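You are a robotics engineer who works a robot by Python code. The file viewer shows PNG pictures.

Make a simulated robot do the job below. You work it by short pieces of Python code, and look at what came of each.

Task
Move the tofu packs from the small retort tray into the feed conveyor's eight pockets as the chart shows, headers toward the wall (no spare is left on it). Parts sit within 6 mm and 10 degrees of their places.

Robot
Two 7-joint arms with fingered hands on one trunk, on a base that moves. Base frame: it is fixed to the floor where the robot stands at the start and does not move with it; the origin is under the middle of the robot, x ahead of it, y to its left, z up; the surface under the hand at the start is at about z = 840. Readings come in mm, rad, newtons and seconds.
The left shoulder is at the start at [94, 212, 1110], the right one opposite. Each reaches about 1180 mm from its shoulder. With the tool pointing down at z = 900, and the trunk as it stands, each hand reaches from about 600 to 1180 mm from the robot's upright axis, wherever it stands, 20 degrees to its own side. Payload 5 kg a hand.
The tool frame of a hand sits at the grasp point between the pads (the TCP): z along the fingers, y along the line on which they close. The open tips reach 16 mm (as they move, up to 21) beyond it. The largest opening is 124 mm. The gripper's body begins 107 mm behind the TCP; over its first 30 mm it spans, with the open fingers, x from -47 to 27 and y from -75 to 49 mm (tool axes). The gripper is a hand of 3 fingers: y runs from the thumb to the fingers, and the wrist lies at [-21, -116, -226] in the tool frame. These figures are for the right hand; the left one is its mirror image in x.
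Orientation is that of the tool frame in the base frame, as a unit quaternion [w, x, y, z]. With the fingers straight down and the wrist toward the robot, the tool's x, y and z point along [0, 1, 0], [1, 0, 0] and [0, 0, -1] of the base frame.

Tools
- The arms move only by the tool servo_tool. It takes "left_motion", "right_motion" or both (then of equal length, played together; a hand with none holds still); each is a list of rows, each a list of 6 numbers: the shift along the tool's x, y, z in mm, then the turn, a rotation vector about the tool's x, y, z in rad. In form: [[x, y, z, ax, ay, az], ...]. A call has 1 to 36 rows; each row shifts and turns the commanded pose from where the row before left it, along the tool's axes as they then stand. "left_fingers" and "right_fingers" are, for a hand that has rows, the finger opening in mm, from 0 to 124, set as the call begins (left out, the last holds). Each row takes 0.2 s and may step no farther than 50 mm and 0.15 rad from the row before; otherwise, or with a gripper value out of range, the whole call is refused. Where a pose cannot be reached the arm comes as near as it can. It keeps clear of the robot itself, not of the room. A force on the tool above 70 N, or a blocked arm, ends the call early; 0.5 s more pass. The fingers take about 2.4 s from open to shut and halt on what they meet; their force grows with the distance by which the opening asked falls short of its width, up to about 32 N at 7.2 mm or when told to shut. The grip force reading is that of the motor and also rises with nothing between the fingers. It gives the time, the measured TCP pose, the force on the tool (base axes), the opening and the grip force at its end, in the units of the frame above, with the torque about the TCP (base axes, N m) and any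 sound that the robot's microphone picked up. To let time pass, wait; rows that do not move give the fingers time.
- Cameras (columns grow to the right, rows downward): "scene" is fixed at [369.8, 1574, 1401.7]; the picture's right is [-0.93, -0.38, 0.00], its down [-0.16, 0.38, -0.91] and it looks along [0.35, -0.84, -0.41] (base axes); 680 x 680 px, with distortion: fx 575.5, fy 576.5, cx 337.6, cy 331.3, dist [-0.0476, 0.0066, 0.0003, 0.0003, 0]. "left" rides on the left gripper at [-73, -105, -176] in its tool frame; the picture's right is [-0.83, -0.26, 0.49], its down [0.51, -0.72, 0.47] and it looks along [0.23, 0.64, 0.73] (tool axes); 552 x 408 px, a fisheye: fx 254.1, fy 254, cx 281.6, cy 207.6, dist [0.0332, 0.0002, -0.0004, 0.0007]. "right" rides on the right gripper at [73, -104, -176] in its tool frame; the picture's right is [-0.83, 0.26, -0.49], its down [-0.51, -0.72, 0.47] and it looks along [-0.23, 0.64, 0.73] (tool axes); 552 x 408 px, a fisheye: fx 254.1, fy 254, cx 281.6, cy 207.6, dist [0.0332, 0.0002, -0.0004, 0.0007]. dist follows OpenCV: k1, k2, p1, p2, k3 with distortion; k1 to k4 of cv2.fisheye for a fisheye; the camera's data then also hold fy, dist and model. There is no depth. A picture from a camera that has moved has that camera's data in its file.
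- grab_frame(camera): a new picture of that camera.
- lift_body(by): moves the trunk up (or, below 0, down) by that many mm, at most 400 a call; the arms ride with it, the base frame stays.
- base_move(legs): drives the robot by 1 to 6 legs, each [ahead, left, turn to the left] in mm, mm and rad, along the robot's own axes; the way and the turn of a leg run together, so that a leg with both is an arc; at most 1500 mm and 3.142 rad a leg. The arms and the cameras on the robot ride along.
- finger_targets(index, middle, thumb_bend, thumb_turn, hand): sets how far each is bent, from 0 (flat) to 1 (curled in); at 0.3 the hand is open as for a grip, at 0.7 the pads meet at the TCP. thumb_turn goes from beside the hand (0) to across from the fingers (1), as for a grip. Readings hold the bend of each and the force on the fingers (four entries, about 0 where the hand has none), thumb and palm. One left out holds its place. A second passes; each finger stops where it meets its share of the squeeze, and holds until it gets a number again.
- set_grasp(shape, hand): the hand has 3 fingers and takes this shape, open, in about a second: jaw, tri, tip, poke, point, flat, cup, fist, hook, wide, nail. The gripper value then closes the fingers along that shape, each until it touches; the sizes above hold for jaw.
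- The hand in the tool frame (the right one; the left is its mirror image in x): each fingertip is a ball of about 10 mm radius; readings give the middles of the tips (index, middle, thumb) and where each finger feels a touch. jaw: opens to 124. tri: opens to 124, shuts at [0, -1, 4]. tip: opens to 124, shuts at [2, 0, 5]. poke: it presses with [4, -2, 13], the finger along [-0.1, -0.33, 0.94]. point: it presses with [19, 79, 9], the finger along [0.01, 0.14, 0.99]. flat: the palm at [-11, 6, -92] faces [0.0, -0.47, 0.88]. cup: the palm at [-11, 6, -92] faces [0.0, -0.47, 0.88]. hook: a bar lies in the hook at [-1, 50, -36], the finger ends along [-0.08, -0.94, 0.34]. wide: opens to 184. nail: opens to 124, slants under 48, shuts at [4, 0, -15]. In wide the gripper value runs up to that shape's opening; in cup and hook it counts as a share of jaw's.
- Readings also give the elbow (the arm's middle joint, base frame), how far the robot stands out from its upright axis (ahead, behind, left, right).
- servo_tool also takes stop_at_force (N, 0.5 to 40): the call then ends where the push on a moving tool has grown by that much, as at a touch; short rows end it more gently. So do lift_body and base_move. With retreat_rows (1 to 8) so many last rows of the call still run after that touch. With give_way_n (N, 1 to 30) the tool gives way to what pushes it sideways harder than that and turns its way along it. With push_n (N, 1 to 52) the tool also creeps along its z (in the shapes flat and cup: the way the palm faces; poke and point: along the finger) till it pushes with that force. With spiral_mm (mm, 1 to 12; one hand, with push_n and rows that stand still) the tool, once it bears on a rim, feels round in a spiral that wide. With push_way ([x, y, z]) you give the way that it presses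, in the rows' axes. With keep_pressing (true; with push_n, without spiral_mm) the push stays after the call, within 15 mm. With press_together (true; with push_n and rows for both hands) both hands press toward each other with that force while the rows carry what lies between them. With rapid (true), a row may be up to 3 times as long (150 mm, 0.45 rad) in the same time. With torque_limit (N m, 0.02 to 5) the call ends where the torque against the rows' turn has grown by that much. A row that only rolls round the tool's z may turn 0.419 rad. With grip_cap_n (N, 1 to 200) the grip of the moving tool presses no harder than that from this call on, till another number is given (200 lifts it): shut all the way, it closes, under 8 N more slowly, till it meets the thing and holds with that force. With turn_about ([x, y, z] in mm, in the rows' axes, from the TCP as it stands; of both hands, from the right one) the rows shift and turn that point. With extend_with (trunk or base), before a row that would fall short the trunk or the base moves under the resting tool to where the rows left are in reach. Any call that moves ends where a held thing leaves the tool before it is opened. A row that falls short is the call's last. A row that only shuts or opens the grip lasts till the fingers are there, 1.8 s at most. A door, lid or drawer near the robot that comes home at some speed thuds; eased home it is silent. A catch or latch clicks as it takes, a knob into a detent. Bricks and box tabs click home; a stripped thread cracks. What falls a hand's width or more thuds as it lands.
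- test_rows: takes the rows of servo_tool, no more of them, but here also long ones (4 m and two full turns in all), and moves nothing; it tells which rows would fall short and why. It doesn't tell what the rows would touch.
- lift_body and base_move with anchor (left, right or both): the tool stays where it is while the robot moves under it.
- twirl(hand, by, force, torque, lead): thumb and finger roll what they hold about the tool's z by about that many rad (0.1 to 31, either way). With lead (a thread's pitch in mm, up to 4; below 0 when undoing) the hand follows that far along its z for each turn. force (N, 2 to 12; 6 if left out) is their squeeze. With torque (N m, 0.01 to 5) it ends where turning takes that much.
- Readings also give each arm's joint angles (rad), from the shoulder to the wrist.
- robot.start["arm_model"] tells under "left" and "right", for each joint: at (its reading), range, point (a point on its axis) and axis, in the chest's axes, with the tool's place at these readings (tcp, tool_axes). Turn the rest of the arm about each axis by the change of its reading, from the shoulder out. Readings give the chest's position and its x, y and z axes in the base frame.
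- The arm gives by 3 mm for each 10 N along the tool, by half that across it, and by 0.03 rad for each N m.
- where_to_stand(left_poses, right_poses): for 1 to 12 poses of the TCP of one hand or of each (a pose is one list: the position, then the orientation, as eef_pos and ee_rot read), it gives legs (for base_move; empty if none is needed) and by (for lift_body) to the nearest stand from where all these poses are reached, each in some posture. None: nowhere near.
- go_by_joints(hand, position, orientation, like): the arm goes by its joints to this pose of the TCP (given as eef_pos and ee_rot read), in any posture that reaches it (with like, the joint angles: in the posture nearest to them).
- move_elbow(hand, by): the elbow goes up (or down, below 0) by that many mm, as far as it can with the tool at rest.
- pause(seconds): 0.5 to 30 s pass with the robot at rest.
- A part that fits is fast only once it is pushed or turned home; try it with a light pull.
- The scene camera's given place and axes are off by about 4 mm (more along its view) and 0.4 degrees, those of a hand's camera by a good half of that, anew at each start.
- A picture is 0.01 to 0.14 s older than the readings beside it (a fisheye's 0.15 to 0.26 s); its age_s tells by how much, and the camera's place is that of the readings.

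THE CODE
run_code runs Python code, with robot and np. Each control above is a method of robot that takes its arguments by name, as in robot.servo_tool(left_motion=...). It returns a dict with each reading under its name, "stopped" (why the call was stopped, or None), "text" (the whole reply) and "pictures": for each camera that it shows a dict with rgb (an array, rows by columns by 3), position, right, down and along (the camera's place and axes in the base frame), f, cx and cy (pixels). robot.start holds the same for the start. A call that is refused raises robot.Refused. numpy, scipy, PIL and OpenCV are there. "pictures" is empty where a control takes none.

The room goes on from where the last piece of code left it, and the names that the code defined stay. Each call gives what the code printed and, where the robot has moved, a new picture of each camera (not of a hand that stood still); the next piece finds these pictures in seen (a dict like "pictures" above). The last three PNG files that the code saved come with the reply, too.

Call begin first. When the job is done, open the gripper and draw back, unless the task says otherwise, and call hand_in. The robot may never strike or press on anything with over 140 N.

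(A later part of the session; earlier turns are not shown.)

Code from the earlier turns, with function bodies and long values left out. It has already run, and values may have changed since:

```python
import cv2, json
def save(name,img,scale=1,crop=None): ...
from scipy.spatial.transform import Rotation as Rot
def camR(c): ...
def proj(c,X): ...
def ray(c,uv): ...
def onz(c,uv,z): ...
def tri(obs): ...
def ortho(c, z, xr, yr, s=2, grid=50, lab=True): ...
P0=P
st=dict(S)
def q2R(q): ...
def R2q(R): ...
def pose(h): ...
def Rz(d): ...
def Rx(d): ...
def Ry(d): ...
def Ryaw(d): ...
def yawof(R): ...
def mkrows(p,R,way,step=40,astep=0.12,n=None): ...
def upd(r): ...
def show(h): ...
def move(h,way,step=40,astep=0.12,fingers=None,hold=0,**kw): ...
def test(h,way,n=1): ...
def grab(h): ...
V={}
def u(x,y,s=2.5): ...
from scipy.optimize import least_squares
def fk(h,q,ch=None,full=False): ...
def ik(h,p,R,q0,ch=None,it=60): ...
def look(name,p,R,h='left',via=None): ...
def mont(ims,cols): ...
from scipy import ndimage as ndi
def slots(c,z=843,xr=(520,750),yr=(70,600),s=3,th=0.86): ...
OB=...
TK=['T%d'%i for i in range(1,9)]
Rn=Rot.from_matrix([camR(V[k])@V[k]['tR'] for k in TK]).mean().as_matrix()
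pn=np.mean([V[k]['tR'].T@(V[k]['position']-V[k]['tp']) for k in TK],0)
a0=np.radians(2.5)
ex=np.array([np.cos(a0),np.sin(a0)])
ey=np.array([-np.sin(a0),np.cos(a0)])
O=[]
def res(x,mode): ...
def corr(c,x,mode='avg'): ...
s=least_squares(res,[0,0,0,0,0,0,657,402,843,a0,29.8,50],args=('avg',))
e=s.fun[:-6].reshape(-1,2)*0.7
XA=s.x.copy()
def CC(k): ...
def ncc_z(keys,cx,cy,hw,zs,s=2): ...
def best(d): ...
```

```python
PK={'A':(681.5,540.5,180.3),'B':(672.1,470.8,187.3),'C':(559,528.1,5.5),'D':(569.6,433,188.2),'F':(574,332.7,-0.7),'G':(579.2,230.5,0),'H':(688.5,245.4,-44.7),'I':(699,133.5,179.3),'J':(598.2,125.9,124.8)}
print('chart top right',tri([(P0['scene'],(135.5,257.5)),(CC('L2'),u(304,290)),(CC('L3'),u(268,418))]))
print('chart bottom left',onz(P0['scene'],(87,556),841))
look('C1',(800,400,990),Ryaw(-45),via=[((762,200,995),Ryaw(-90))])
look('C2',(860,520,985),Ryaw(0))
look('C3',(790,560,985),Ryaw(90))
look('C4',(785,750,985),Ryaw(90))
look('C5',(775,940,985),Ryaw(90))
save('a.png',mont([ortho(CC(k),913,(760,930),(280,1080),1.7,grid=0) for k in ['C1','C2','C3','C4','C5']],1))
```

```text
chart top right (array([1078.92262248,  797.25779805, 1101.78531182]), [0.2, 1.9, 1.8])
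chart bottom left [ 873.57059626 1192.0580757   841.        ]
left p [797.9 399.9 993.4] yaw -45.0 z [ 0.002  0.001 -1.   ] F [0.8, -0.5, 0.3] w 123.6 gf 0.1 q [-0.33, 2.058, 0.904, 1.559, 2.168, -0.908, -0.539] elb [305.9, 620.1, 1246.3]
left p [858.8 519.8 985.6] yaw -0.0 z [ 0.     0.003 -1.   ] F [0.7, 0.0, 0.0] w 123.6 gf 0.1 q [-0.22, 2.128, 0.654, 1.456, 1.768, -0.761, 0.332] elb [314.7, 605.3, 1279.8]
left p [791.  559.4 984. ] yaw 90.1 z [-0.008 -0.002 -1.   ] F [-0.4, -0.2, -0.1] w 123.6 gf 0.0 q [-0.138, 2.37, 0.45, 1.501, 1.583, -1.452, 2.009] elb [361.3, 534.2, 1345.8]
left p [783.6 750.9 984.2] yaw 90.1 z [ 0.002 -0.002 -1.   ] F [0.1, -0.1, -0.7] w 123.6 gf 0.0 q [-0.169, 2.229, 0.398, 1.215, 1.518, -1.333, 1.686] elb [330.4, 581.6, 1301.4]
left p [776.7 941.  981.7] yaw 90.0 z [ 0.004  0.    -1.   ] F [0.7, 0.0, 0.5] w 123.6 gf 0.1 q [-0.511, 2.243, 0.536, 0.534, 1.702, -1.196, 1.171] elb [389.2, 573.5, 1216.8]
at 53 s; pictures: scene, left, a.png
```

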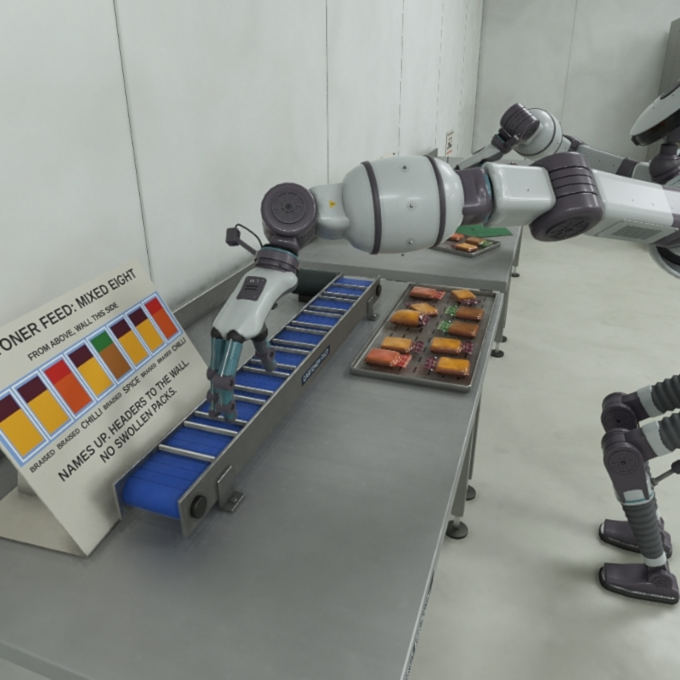

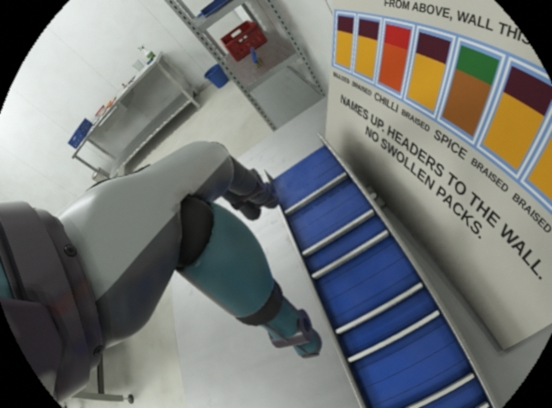

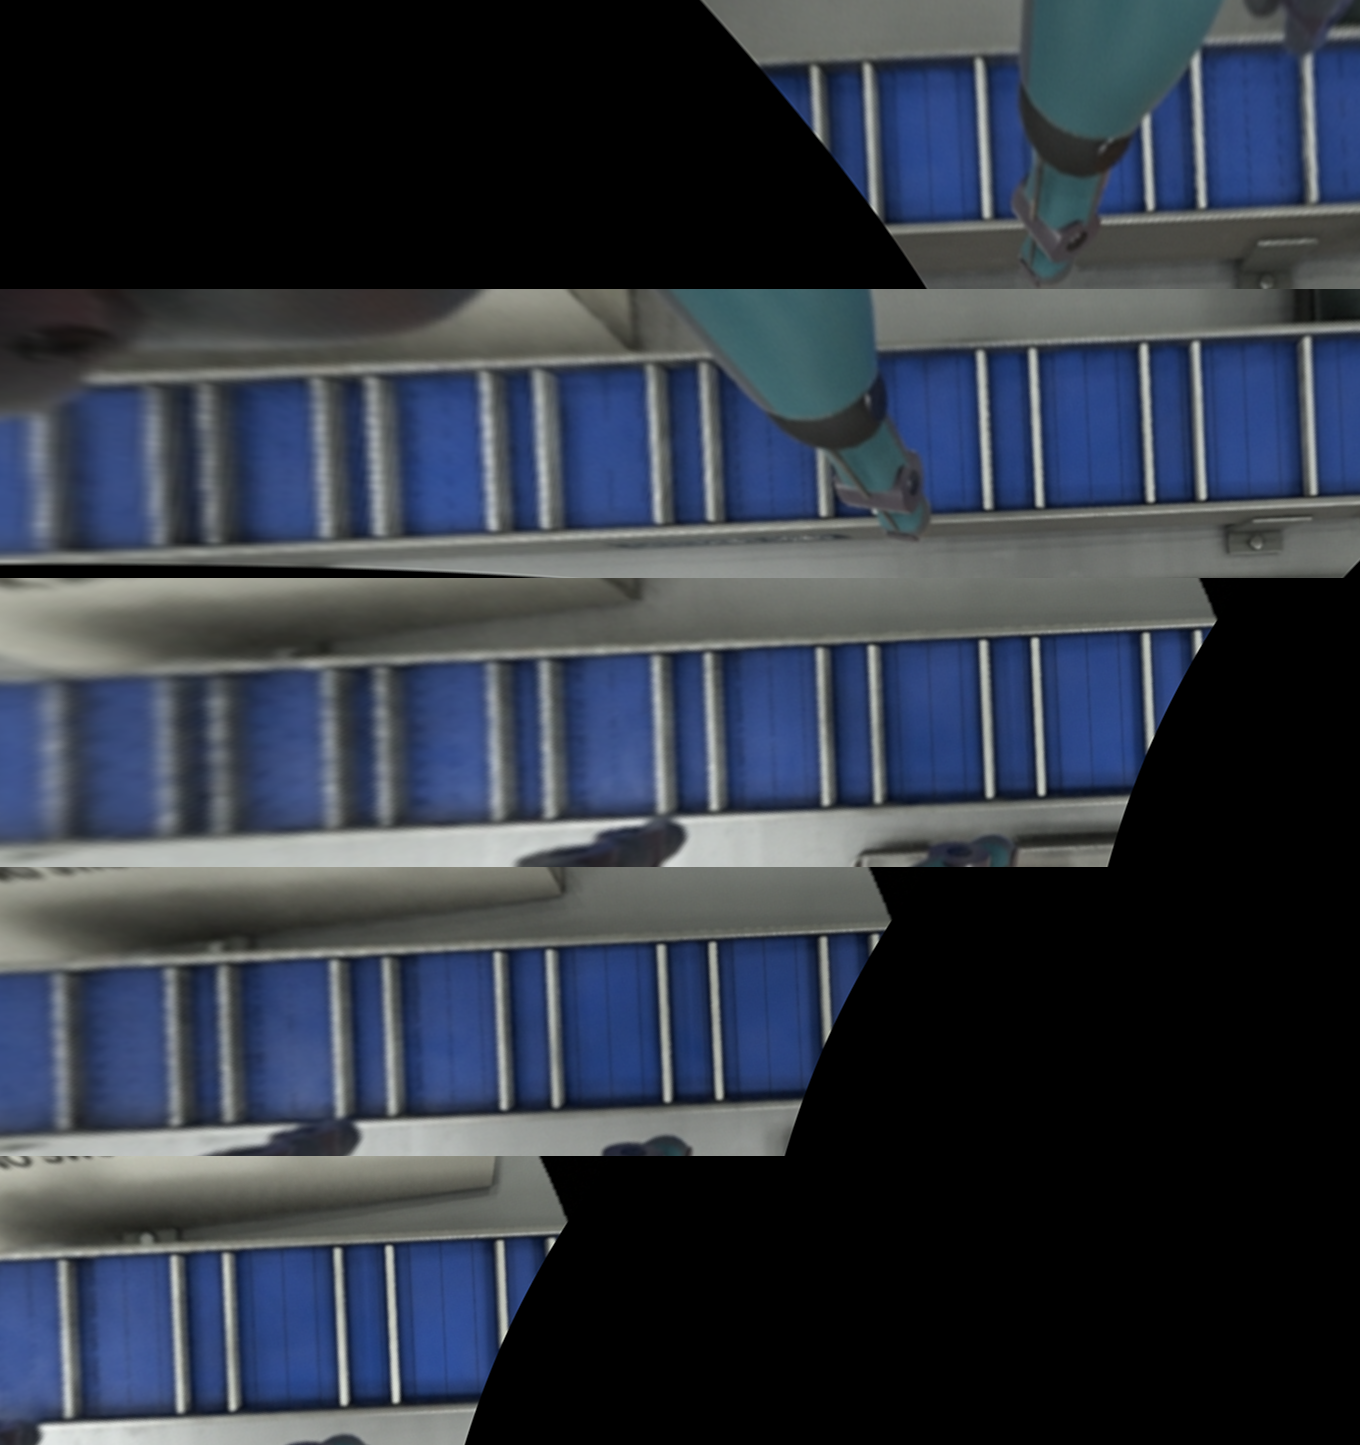

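```python
def orthoF(c,o,hd,z,ur,vr,s=4):
    a=np.radians(hd); eu=np.array([np.cos(a),np.sin(a),0]); ev=np.array([-np.sin(a),np.cos(a),0])
    us=np.arange(ur[1],ur[0],-1/s); vs=np.arange(vr[1],vr[0],-1/s); U,W=np.meshgrid(us,vs,indexing='ij')
    X=np.array([o[0],o[1],z])+U[...,None]*eu+W[...,None]*ev
    uv=proj(c,X).astype(np.float32); return cv2.remap(c['rgb'],uv[...,0],uv[...,1],cv2.INTER_CUBIC),us,vs
from scipy.signal import find_peaks
CO=(835,680); CH=2.7
def flights(c,z=913,ur=(-35,35),vr=(-400,400)):
    im,us,vs=orthoF(c,CO,CH,z,ur,vr); g=np.median(im[...,0].astype(float),0); out=[]
    pk,_=find_peaks(g,height=140,prominence=70,distance=40)
    for i in pk:
        th=g[i]*0.8; a=i;b=i
        while a>0 and g[a]>th:a-=1
        while b<len(g)-1 and g[b]>th:b+=1
        if (b-a)/4<8: out.append((round(float(vs[a]+vs[b])/2,1),(b-a)/4))
    return out
for k in ['C1','C2','C3','C4','C5','L2','L3','L4']:
    c=CC(k); d=c['position']-[*CO,0]; a=np.radians(CH)
    print(k,'cam u,v',round(d[0]*np.cos(a)+d[1]*np.sin(a)),round(-d[0]*np.sin(a)+d[1]*np.cos(a)),flights(c))
ims=[orthoF(CC(k),CO,CH,913,(-65,65),vr,5)[0] for k,vr in [('C2',(-390,-190)),('C3',(-260,-60)),('C4',(-70,130)),('C5',(110,310)),('C1',(-390,-190)),('L2',(-220,-20))]]
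for im in ims:
    for r in (325-250,325,325+250): cv2.line(im,(0,r),(1000,r),(255,0,0),1)
save('a.png',mont(ims,2),0.75)
```

```text
C1 cam u,v -178 -252 [(-112.5, np.float64(3.5)), (-178.5, np.float64(3.5)), (-274.8, np.float64(3.5)), (-305.5, np.float64(3.5)), (-371.2, np.float64(3.5))]
C2 cam u,v -92 -233 [(210.2, np.float64(7.0)), (178.6, np.float64(6.75)), (112.4, np.float64(5.25)), (81.0, np.float64(5.0)), (14.8, np.float64(4.0)), (-16.2, np.float64(4.0)), (-179.1, np.float64(3.75)), (-209.8, np.float64(3.5)), (-275.1, np.float64(3.25)), (-305.8, np.float64(3.0)), (-371.0, np.float64(3.5))]
C3 cam u,v 24 -228 [(109.0, np.float64(6.0)), (78.1, np.float64(5.25)), (12.2, np.float64(4.5)), (-18.4, np.float64(4.25)), (-84.0, np.float64(3.5)), (-114.8, np.float64(3.0)), (-180.4, np.float64(3.75)), (-211.0, np.float64(3.5)), (-276.5, np.float64(3.5))]
C4 cam u,v 24 -35 [(267.6, np.float64(5.25)), (201.9, np.float64(4.75)), (171.1, np.float64(4.25)), (105.6, np.float64(3.25)), (75.0, np.float64(3.5)), (9.2, np.float64(3.5)), (-21.1, np.float64(3.75)), (-86.5, np.float64(3.5))]
C5 cam u,v 25 154 [(361.8, np.float64(4.0)), (296.0, np.float64(3.5)), (265.4, np.float64(3.25)), (199.8, np.float64(3.5)), (169.2, np.float64(3.5)), (103.9, np.float64(3.25))]
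L2 cam u,v -186 -109 [(204.9, np.float64(5.25)), (173.9, np.float64(4.75)), (-19.2, np.float64(4.0)), (-84.5, np.float64(3.5)), (-115.0, np.float64(3.5)), (-180.0, np.float64(3.5)), (-210.2, np.float64(3.5)), (-275.2, np.float64(3.5)), (-305.5, np.float64(3.5)), (-370.1, np.float64(4.25))]
L3 cam u,v -47 -116 [(296.8, np.float64(6.0)), (265.6, np.float64(5.75)), (200.4, np.float64(4.75)), (169.8, np.float64(4.5)), (104.4, np.float64(3.75)), (73.8, np.float64(3.5)), (8.5, np.float64(3.5)), (-87.0, np.float64(3.5)), (-117.1, np.float64(3.25)), (-182.0, np.float64(3.5)), (-212.2, np.float64(3.5)), (-277.0, np.float64(3.5)), (-307.2, np.float64(3.5))]
L4 cam u,v -54 -272 [(178.1, np.float64(6.75)), (112.0, np.float64(6.0)), (81.0, np.float64(5.5)), (14.9, np.float64(4.25)), (-15.9, np.float64(4.25)), (-81.9, np.float64(3.75)), (-112.8, np.float64(3.5)), (-209.2, np.float64(3.5)), (-274.6, np.float64(3.25)), (-305.2, np.float64(3.5)), (-370.5, np.float64(3.5))]
at 53 s; pictures: a.png
```

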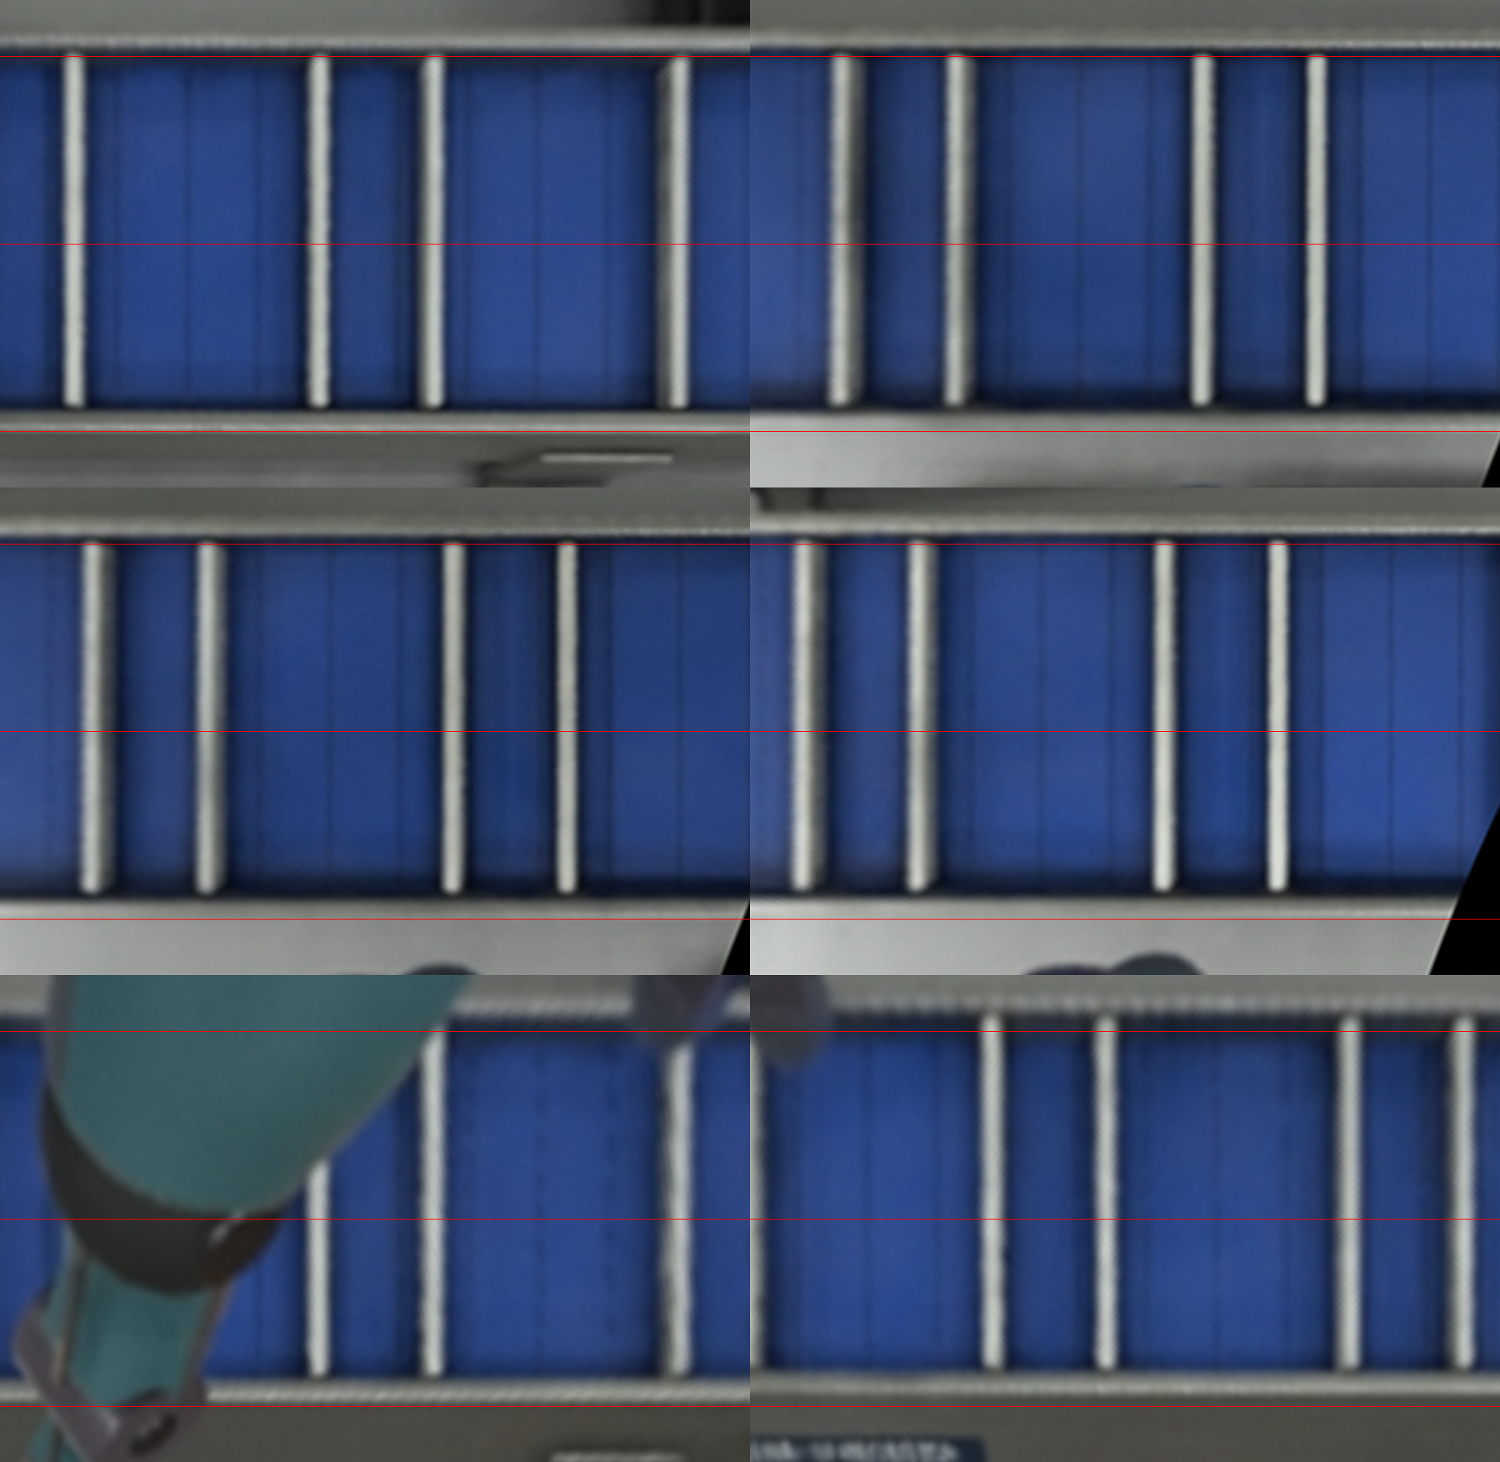

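```python
def pocket(k):
    v=326.6-95*(k-1); uu=3.9+0.001*v; a=np.radians(CH)
    return np.array([CO[0]+uu*np.cos(a)-v*np.sin(a),CO[1]+uu*np.sin(a)+v*np.cos(a)])
print([pocket(k).round(1) for k in range(1,9)])
for k,vc in [('C2',-148),('C3',-148),('L3',-148),('L2',-148),('C4',-53),('L3',-53),('L2',-53),('C3',-53),('C2',-243),('C3',-243),('L4',-243),('L3',-243),('L2',-243),('C4',41),('C4',136),('C5',136)]:
    c=CC(k); im,us,vs=orthoF(c,CO,CH,905,(-30,35),(vc-26,vc+26),6); g=im[...,2].astype(float).mean(0); g=ndi.gaussian_filter1d(g,12)-ndi.gaussian_filter1d(g,2)
    pk,_=find_peaks(g,height=1.2,distance=40); d=c['position']-[*CO,0]; a=np.radians(CH)
    print(k,round(-d[0]*np.sin(a)+d[1]*np.cos(a)),round(c['position'][2]),vs[pk].round(1))
look('C6',(760,700,1000),Ryaw(60))
sc=grab('scene')
save('a.png',V['C5']['rgb'],6,(200,130,350,380))
```

```text
[array([ 823.8, 1006.4]), array([828.2, 911.5]), array([832.6, 816.6]), array([837. , 721.7]), array([841.4, 626.8]), array([845.7, 531.9]), array([850.1, 437. ]), array([854.5, 342.1])]
C2 -233 1162 [-124.5 -135.2 -143.7 -162.8 -173. ]
C3 -228 1160 [-125.8 -145.2 -164.5]
L3 -116 1168 [-128.5 -147.7 -166.7]
L2 -109 1166 [-126.2 -145.5 -164.5]
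C4 -35 1161 [-32.3 -51.7 -70.8]
L3 -116 1168 [-32.8 -52.  -71.2]
L2 -109 1166 [-30.  -49.5 -68.5]
C3 -228 1160 [-28.7 -48.7 -67.8 -75.5]
C2 -233 1162 [-220.8 -240.2 -259.5]
C3 -228 1160 [-222.2 -241.5 -260.8]
L4 -272 1166 [-220.3 -239.7 -258.8]
L3 -116 1168 [-219.  -242.8 -261.8]
L2 -109 1166 [-217.8 -241.  -260. ]
C4 -35 1161 [64.  44.7 25.3]
C4 -35 1161 [140.8 121.8 114. ]
C5 154 1159 [158.2 138.7 119.5]
left p [ 759.4  699.4 1003.8] yaw 59.6 z [ 0.001  0.004 -1.   ] F [0.0, 0.2, -0.4] w 124.0 gf 0.0 q [0.014, 2.011, 0.478, 1.506, 1.309, -1.234, 1.335] elb [242.7, 635.3, 1273.1]
at 56 s; pictures: scene, left, a.png
```

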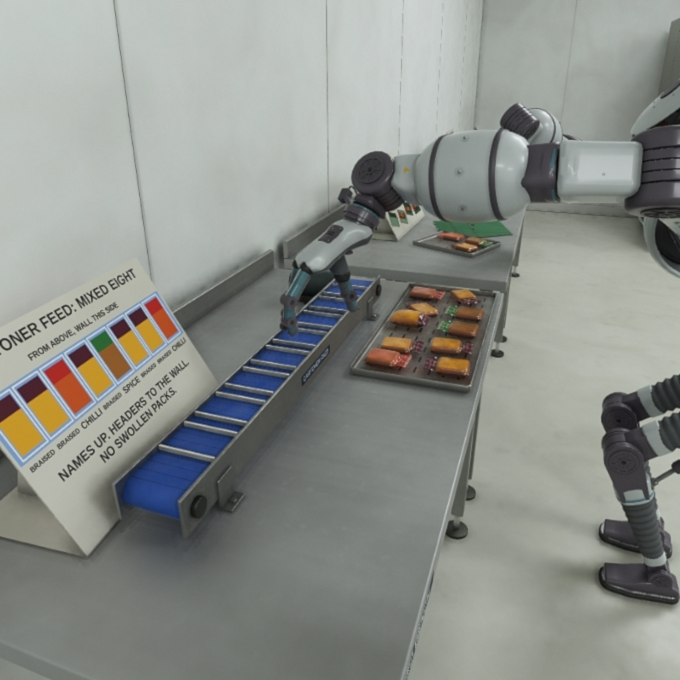

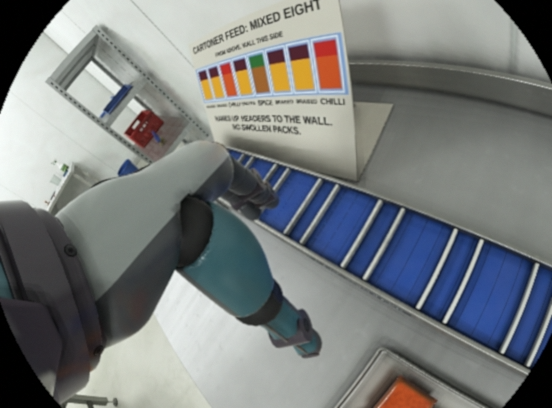

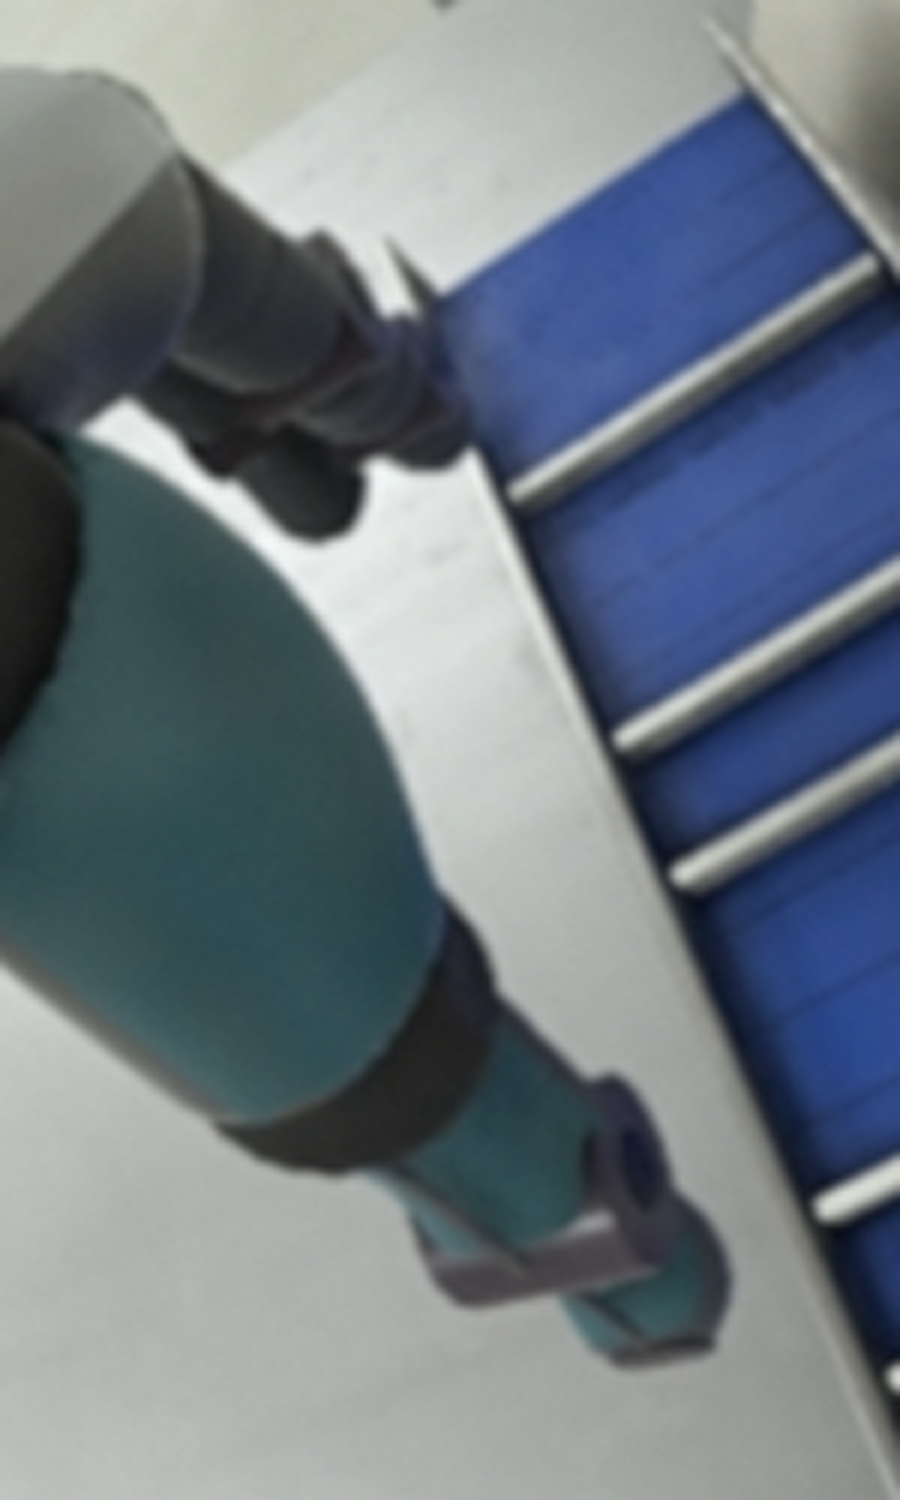

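```python
def tips(h='left'):
    p,R=pose(h); return np.array(st[h+'_fingertips'])@R.T+p
def hd2v(hd): a=np.radians(hd); return np.array([np.cos(a),np.sin(a)])
def blockc(pk): return np.array(pk[:2])-12.5*hd2v(pk[2])
g=blockc(PK['F']); print(g)
test('left',[((g[0],g[1],960),Ryaw(89.3)),((g[0],g[1],865),Ryaw(89.3))],n=3)
move('left',[((g[0]+20,g[1]+40,985),Ryaw(85))],fingers=78)
look('F1',(g[0],g[1],905),Ryaw(89.3)); print(st['left_fingertips'],tips().round(1))
def overlay(c,pk,z0=843,s=5,hw=70,z=None,extra=None):
    # view in the pack's frame at the height of its top; draws the expected top outline
    z=z0+18 if z is None else z
    im,us,vs=orthoF(c,pk[:2],pk[2],z,(-hw,hw),(-hw,hw),s); im=im.copy()
    f=lambda uu,vv:(int(round((hw-vv)*s)),int(round((hw-uu)*s)))
    a=np.radians(pk[2]); eu=np.array([np.cos(a),np.sin(a),0]); ev=np.array([-np.sin(a),np.cos(a),0]); o=np.array([pk[0],pk[1],0])
    def tp(uu,vv,zz):
        X=o+uu*eu+vv*ev+[0,0,zz]; X=c['position']+(X-c['position'])*(z-c['position'][2])/(zz-c['position'][2]); return f((X-o)@eu,(X-o)@ev)
    for pts,col in [([(-45,-28,z0+9),(-45,28,z0+9),(45,28,z0+9),(45,-28,z0+9)],(0,255,255)),([(-42,-25,z0+18),(-42,25,z0+18),(17,25,z0+18),(17,-25,z0+18)],(255,255,255))]:
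        cv2.polylines(im,[np.array([tp(*q) for q in pts])],True,col,1)
    return im
save('a.png',mont([overlay(CC(k),PK['F']) for k in ['F1','T6']],2))
```

```text
[561.50093288 332.85271251]
every row is in reach
left fingertips at the last pose, as now bent (base frame): [[572.0, 402.0, 862.0], [547.0, 403.0, 861.0], [562.0, 259.0, 864.0]]
left p [558.5 331.  904.4] yaw 89.1 z [-0.004  0.    -1.   ] F [-0.1, 0.5, 0.4] w 78.3 gf 0.1 q [-0.106, 2.325, 0.6, 2.299, 1.576, -1.621, 2.751] elb [341.5, 547.7, 1347.8]
[[-7.5, 48.5, 5.3], [15.0, 47.6, 5.2], [-0.1, -49.5, 4.1]] [[566.8 379.4 899.1]
 [544.2 378.8 899.3]
 [557.8 281.5 900.3]]
at 61 s; pictures: scene, left, a.png
```

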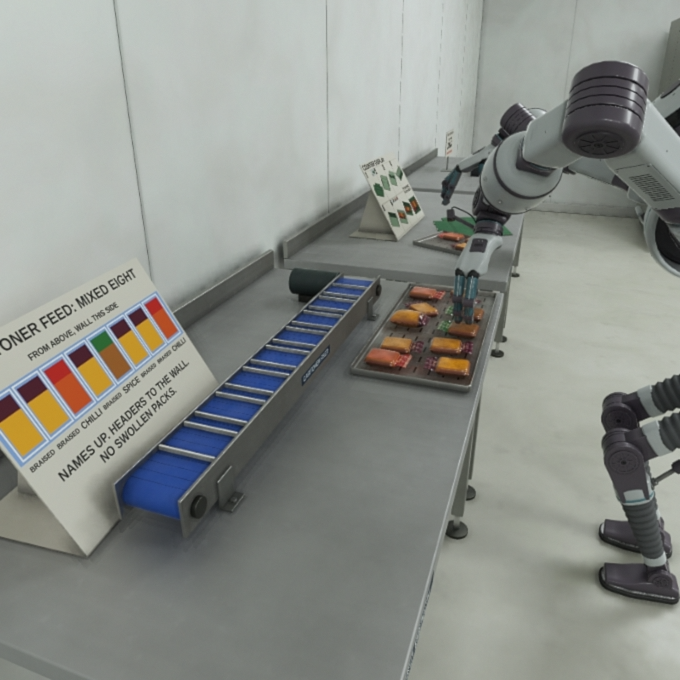

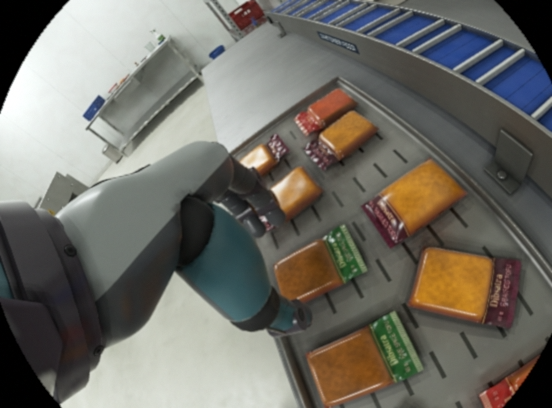

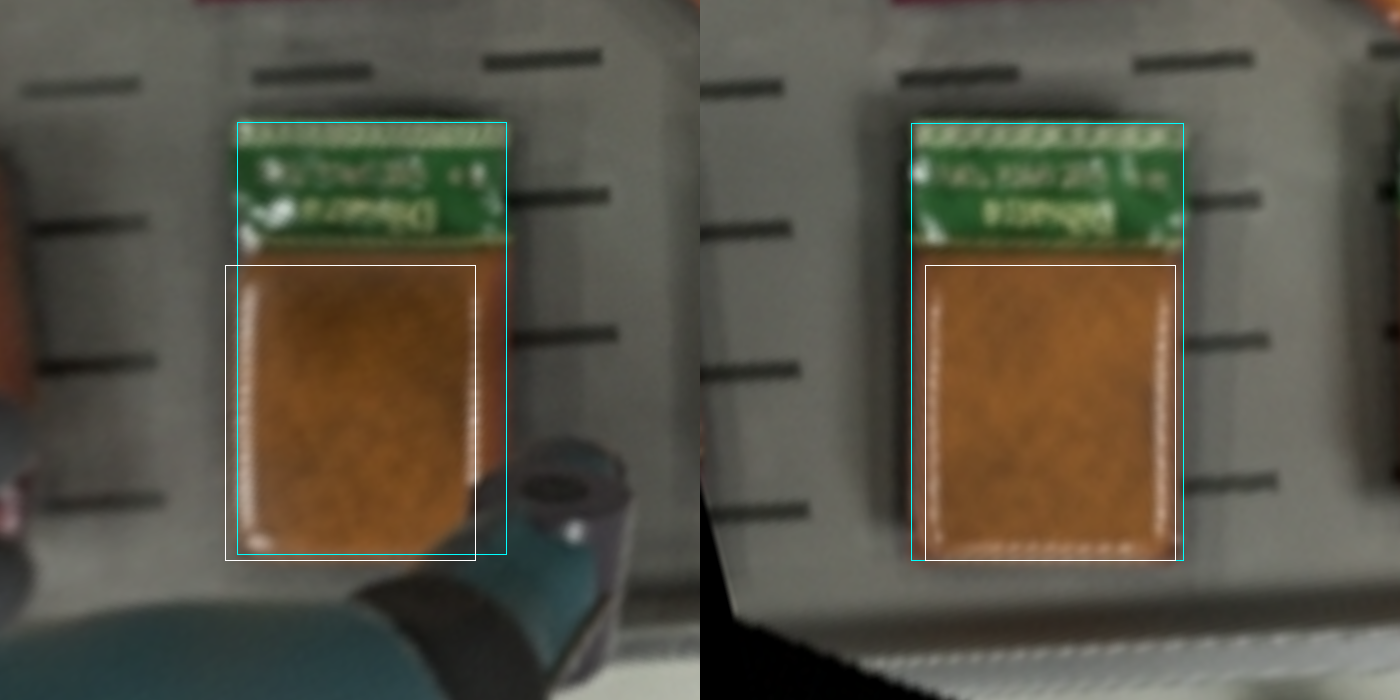

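```python
def rel(d,dyaw=0,h='left',step=35,hold=0,fingers=None,**kw):
    p,R=pose(h); return move(h,[(p+np.array(d,float),Rz(dyaw)@R)],step=step,hold=hold,fingers=fingers,**kw)
p,R=pose('left')
rel([g[0]-p[0],g[1]-p[1],-32],hold=1); show('left')
r=rel([0,0,-20],step=1.5,stop_at_force=2.0); show('left'); print(st['left_finger forces'],tips().round(1)); print(r['text'][:600])
```

```text
left p [561.7 333.5 870.3] yaw 89.1 z [-0.004  0.002 -1.   ] F [-0.1, 0.5, 0.6] w 78.3 gf 0.1 q [-0.168, 2.339, 0.576, 2.29, 1.525, -1.581, 2.784] elb [357.3, 541.8, 1336.8]
STOPPED: stopped in row 10 (left hand): the force on the tool changed by as much as was asked; the commanded pose now lies on the row's line, as far along as the tool got
left p [563.  332.1 860.4] yaw 89.1 z [-0.004  0.002 -1.   ] F [0.3, -0.6, 1.4] w 78.4 gf 0.0 q [-0.194, 2.34, 0.581, 2.288, 1.508, -1.578, 2.8] elb [365.6, 539.4, 1328.4]
[0.1, 0.2, 0.0, 0.1, 0.0, 0.0] [[571.3 380.5 855.2]
 [548.7 379.9 855.4]
 [562.3 282.6 856.2]]
clock: 63.9
left_eef_pos: [563.0, 332.1, 860.4]
left_ee_rot: [-0.002, 0.008, 1.0, 0.001]
left_wrist_force: [0.3, -0.6, 1.4]
left_torque: [0.0, -0.03, 0.0]
left_grip_width: 78.4
left_gripper_force: 0.0
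left_shape: jaw
left_bend: [0.45, 0.45, 0.45, 0.99]
left_finger forces: [0.1, 0.2, 0.0, 0.1, 0.0, 0.0]
left_fingertips: [[-7.5, 48.5, 5.3], [15.0, 47.6, 5.2], [-0.1, -49.5, 4.1]]
left_joint angles: [-0.194, 2.34, 0.581, 2.288, 1.508, -1.578, 2.8]
left_elbow: [365.6, 539.4, 1328.4]
right_eef_pos: [650.7, -147.5, 1051.1]
right_ee_rot: [0.001, 0.707, 0.707, 0.0]
right_wrist_force: [-0.2, 0.7, 0.1]
r
at 64 s; pictures: scene, left
```

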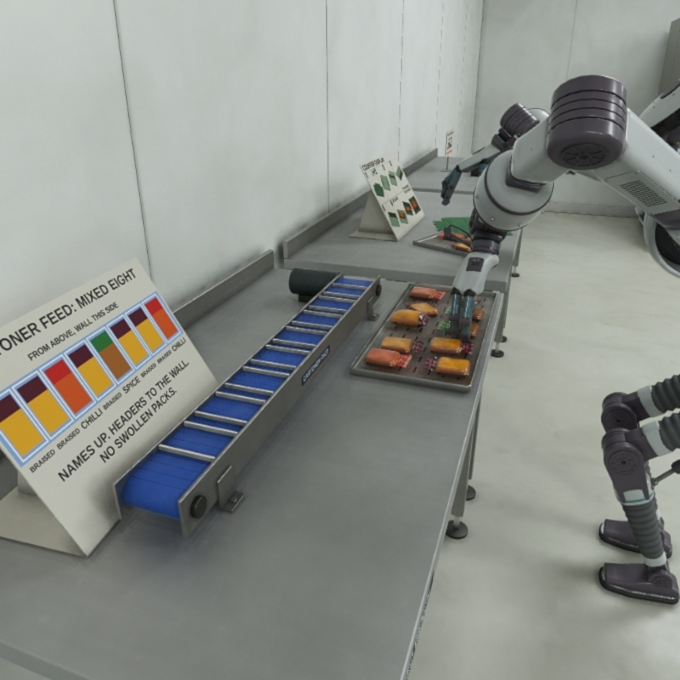

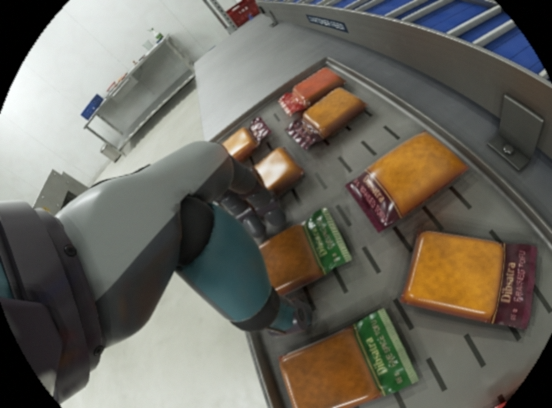

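```python
upd(robot.pause(seconds=0.8)); show('left')
rel([0,0,-1.5],hold=4); show('left'); print(st['left_finger forces'])
rel([0,0,5],hold=4); show('left')
r=upd(robot.servo_tool(left_motion=[[0.]*6]*8,left_fingers=0,grip_cap_n=6)); show('left'); print(st['left_finger forces'],st['left_fingertips']); print(r['text'][:900])
```

```text
left p [563.  332.1 860.5] yaw 89.1 z [-0.004  0.002 -1.   ] F [-0.1, 0.1, -0.2] w 78.4 gf 0.1 q [-0.192, 2.34, 0.581, 2.288, 1.508, -1.576, 2.8] elb [365.6, 539.4, 1328.4]
left p [562.9 332.1 860.1] yaw 89.1 z [-0.004  0.002 -1.   ] F [-0.1, -0.7, 2.3] w 78.6 gf 0.1 q [-0.194, 2.34, 0.581, 2.288, 1.508, -1.576, 2.8] elb [365.4, 543.2, 1329.1]
[0.3, 1.5, 0.0, 0.1, 0.4, 0.0]
left p [562.8 331.8 863.9] yaw 89.1 z [-0.004  0.    -1.   ] F [0.0, -0.7, 0.0] w 79.7 gf 0.1 q [-0.185, 2.339, 0.581, 2.29, 1.513, -1.58, 2.794] elb [362.3, 541.3, 1336.3]
left p [562.8 331.8 863.8] yaw 89.1 z [-0.004  0.    -1.   ] F [-0.4, 0.1, -0.1] w 47.4 gf 6.4 q [-0.185, 2.337, 0.581, 2.29, 1.513, -1.58, 2.794] elb [363.4, 543.1, 1330.5]
[3.5, 2.2, 0.0, 0.0, 5.7, 0.1] [[-7.7, 31.8, 4.8], [15.5, 32.0, 5.0], [-0.6, -36.9, 3.6]]
clock: 70.0
left_eef_pos: [562.8, 331.8, 863.8]
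left_ee_rot: [-0.002, 0.008, 1.0, 0.0]
left_wrist_force: [-0.4, 0.1, -0.1]
left_mean force: [-0.12, 0.13, -0.07]
left_torque: [-0.03, 0.04, -0.03]
left_grip_width: 47.4
left_gripper_force: 6.4
left_shape: jaw
left_bend: [0.56, 0.55, 0.54, 1.0]
left_finger forces: [3.5, 2.2, 0.0, 0.0, 5.7, 0.1]
left_fingertips: [[-7.7, 31.8, 4.8], [15.5, 32.0, 5.0], [-0.6, -36.9, 3.6]]
left_touch: [[-8.0, 23.7, 5.1], [15.6, 23.6, 5.1], [-0.2, -29.1, 4.1]]
left_joint angles: [-0.185, 2.337, 0.581, 2.29, 1.513, -1.58, 2.794]
left_elbow: [363.4, 543.1, 1330.5]
right_eef_pos: [650.8, -147.5, 1051.2]
right_ee_rot: [0.001, 0.707, 0.707, 0.0]
right_wrist_force: [0.2, -0.3, 1.1]
right_mean force: [0.03, -0.07, -0.24]
right_torque: [-0.01, 0.05, -0.02]
right_grip_width: 123.8
right_gripper_force: 0.0
right_shape: jaw
right_bend: [0.3, 0.3, 0.3, 0.97]
right_finger for
at 70 s; pictures: scene, left
```

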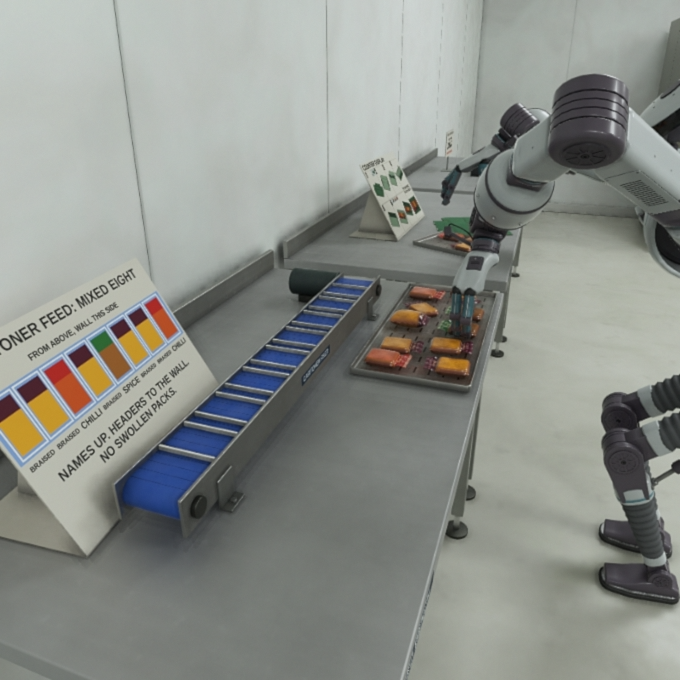

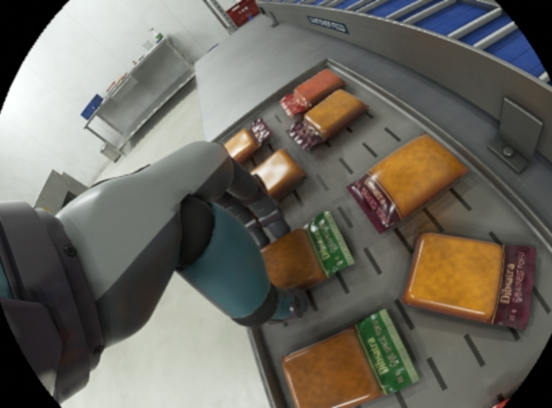

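```python
V['Fg']=grab('left')
rel([0,0,20],step=7); rel([0,0,60],step=25); upd(robot.pause(seconds=0.6)); V['Fl']=grab('left'); show('left'); print(st['left_finger forces'],st['left_fingertips'],st.get('left_touch'))
def toolcam(c):
    # camera in a frame fixed to the tool: X=-tool x, Y=tool y, Z=-tool z (like the base frame at yaw 90)
    M=np.diag([-1.,1,-1]); R=Rot.from_rotvec(XA[3:6]/1000).as_matrix()@Rn
    d=dict(c); d['position']=M@(pn+XA[:3]); d['right'],d['down'],d['along']=R@M; return d
def inhand(c,pk=(12.5,-2.7,0),z0=-21.3): return overlay(toolcam(c),pk,z0=z0,hw=60,s=6)
save('a.png',mont([inhand(V['Fg']),inhand(V['Fl'])],2))
```

```text
left p [564.3 332.8 942.6] yaw 89.1 z [-0.004  0.    -1.   ] F [-0.3, -0.3, -0.7] w 47.8 gf 6.7 q [-0.04, 2.313, 0.627, 2.279, 1.632, -1.67, 2.69] elb [323.3, 549.7, 1361.4]
[3.8, 2.5, 0.0, 0.0, 6.2, 0.0] [[-7.7, 31.8, 4.8], [15.5, 32.0, 5.0], [-1.1, -37.2, 3.8]] [[-8.1, 23.6, 5.4], [14.9, 23.7, 4.9], [-0.2, -29.0, 3.2]]
at 73 s; pictures: scene, left, a.png
```

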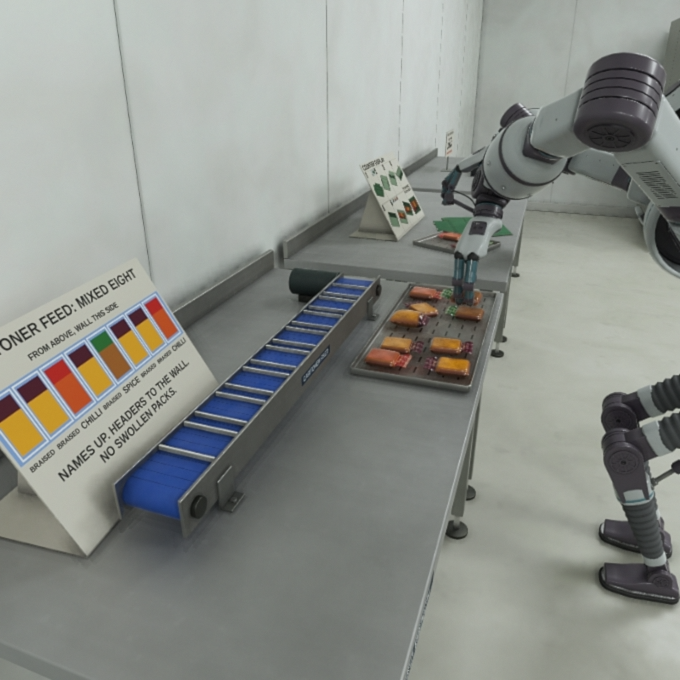

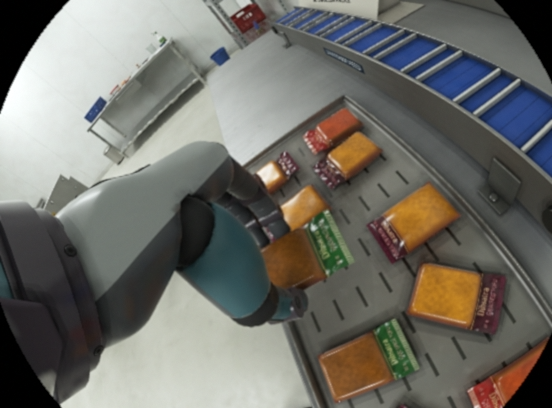

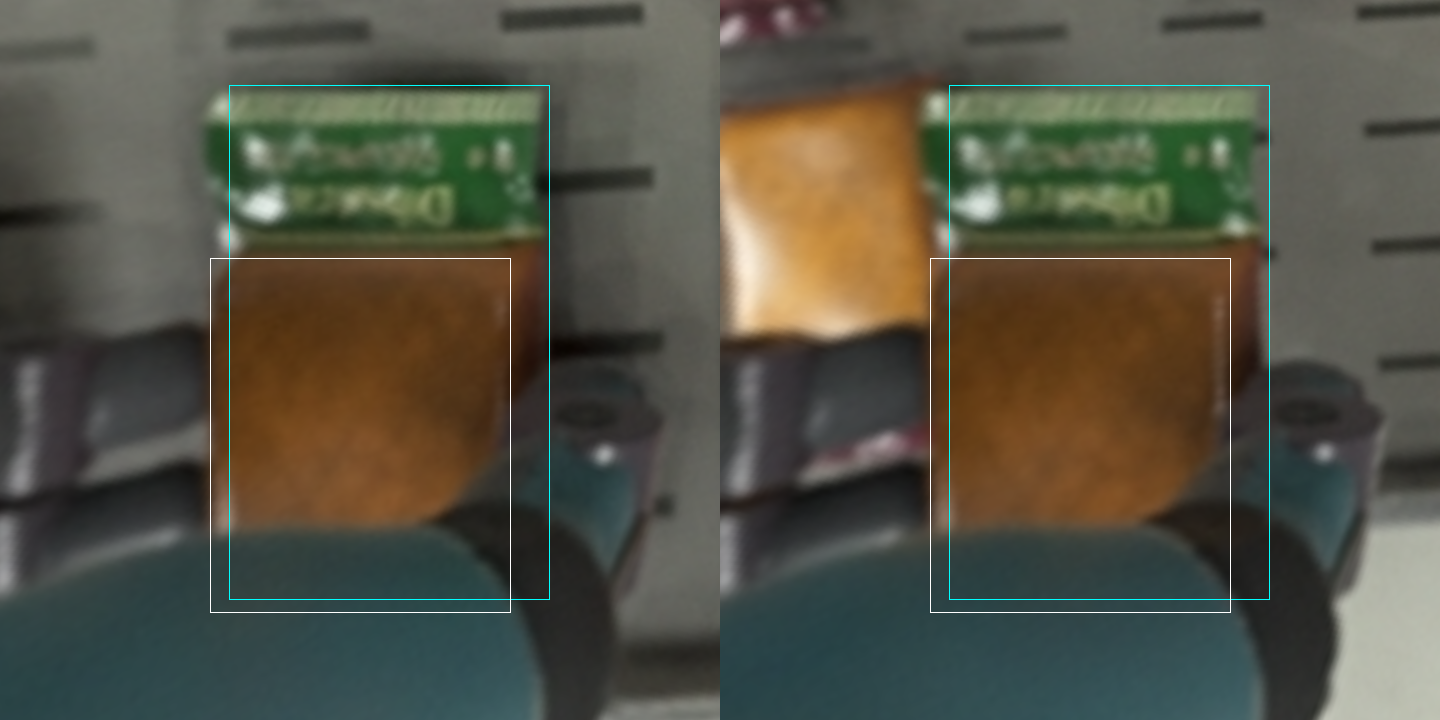

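```python
def tcp_for(k,ih,yaw_off=90):
    # ih: (X,Y,heading) of the pack in the hand frame (like the base frame at yaw 90)
    a=CH-ih[2]; o=(Rz(a)@[ih[0],ih[1],0])[:2]; return pocket(k)-o, a+90
def hovercheck(c,k,ih,z0=-21.3,s=6,hw=65):
    c2=CC(c); pc=pocket(k); zf=915.6
    im,us,vs=orthoF(c2,pc,CH,zf,(-hw,hw),(-hw,hw),s); im=im.copy()
    f=lambda uu,vv:(int(round((hw-vv)*s)),int(round((hw-uu)*s)))
    for v in (-32.5,32.5,-62.5,62.5): cv2.line(im,f(-46.5,v),f(46.5,v),(255,0,0),1)
    # pack in the base frame through the same camera
    tc=toolcam(c); Rb=camR(c2).T@camR(tc); Pb=lambda X:c2['position']+Rb@(np.array(X)-tc['position'])
    X=Pb([ih[0],ih[1],z0]); d=Rb@np.r_[hd2v(ih[2]),0]; e=Rz(-CH)@(X-[*pc,0])
    print('pack vs pocket u,v %.1f %.1f  bottom z %.1f  angle %.1f'%(e[0],e[1],X[2],np.degrees(np.arctan2(d[1],d[0]))-CH))
    g=im[int((hw-44)*s):int((hw-25)*s),:,0].astype(float).mean(0)-im[int((hw-44)*s):int((hw-25)*s),:,2].astype(float).mean(0)*0.5
    return im
ih=(12.0,-0.8,0)
t,yw=tcp_for(5,ih); print(t,yw)
p,R=pose('left')
look('F2',(t[0],t[1],955),Ryaw(yw),via=[((p[0]+20,p[1]+20,985),R),((t[0],t[1],985),Ryaw(yw))]); print(st['left_finger forces'],st.get('left_touch'))
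save('a.png',np.hstack([hovercheck(V['F2'],5,ih,hw=70),cv2.resize(inhand(V['F2'],ih),(840,840))]))
```

```text
[829.3334506  627.07431484] 92.7
left p [825.5 629.6 955.7] yaw 93.0 z [-0.002 -0.008 -1.   ] F [0.5, 0.3, -1.2] w 47.8 gf 6.0 q [-0.305, 2.327, 0.562, 1.279, 1.522, -1.447, 1.909] elb [385.1, 547.5, 1292.0]
[3.8, 2.5, 0.0, 0.0, 6.1, 0.0] [[-8.0, 24.1, 4.8], [14.7, 24.6, 4.6], [-1.7, -27.8, 4.1]]
pack vs pocket u,v -3.3 1.8  bottom z 932.7  angle 0.3
at 77 s; pictures: scene, left, a.png
```

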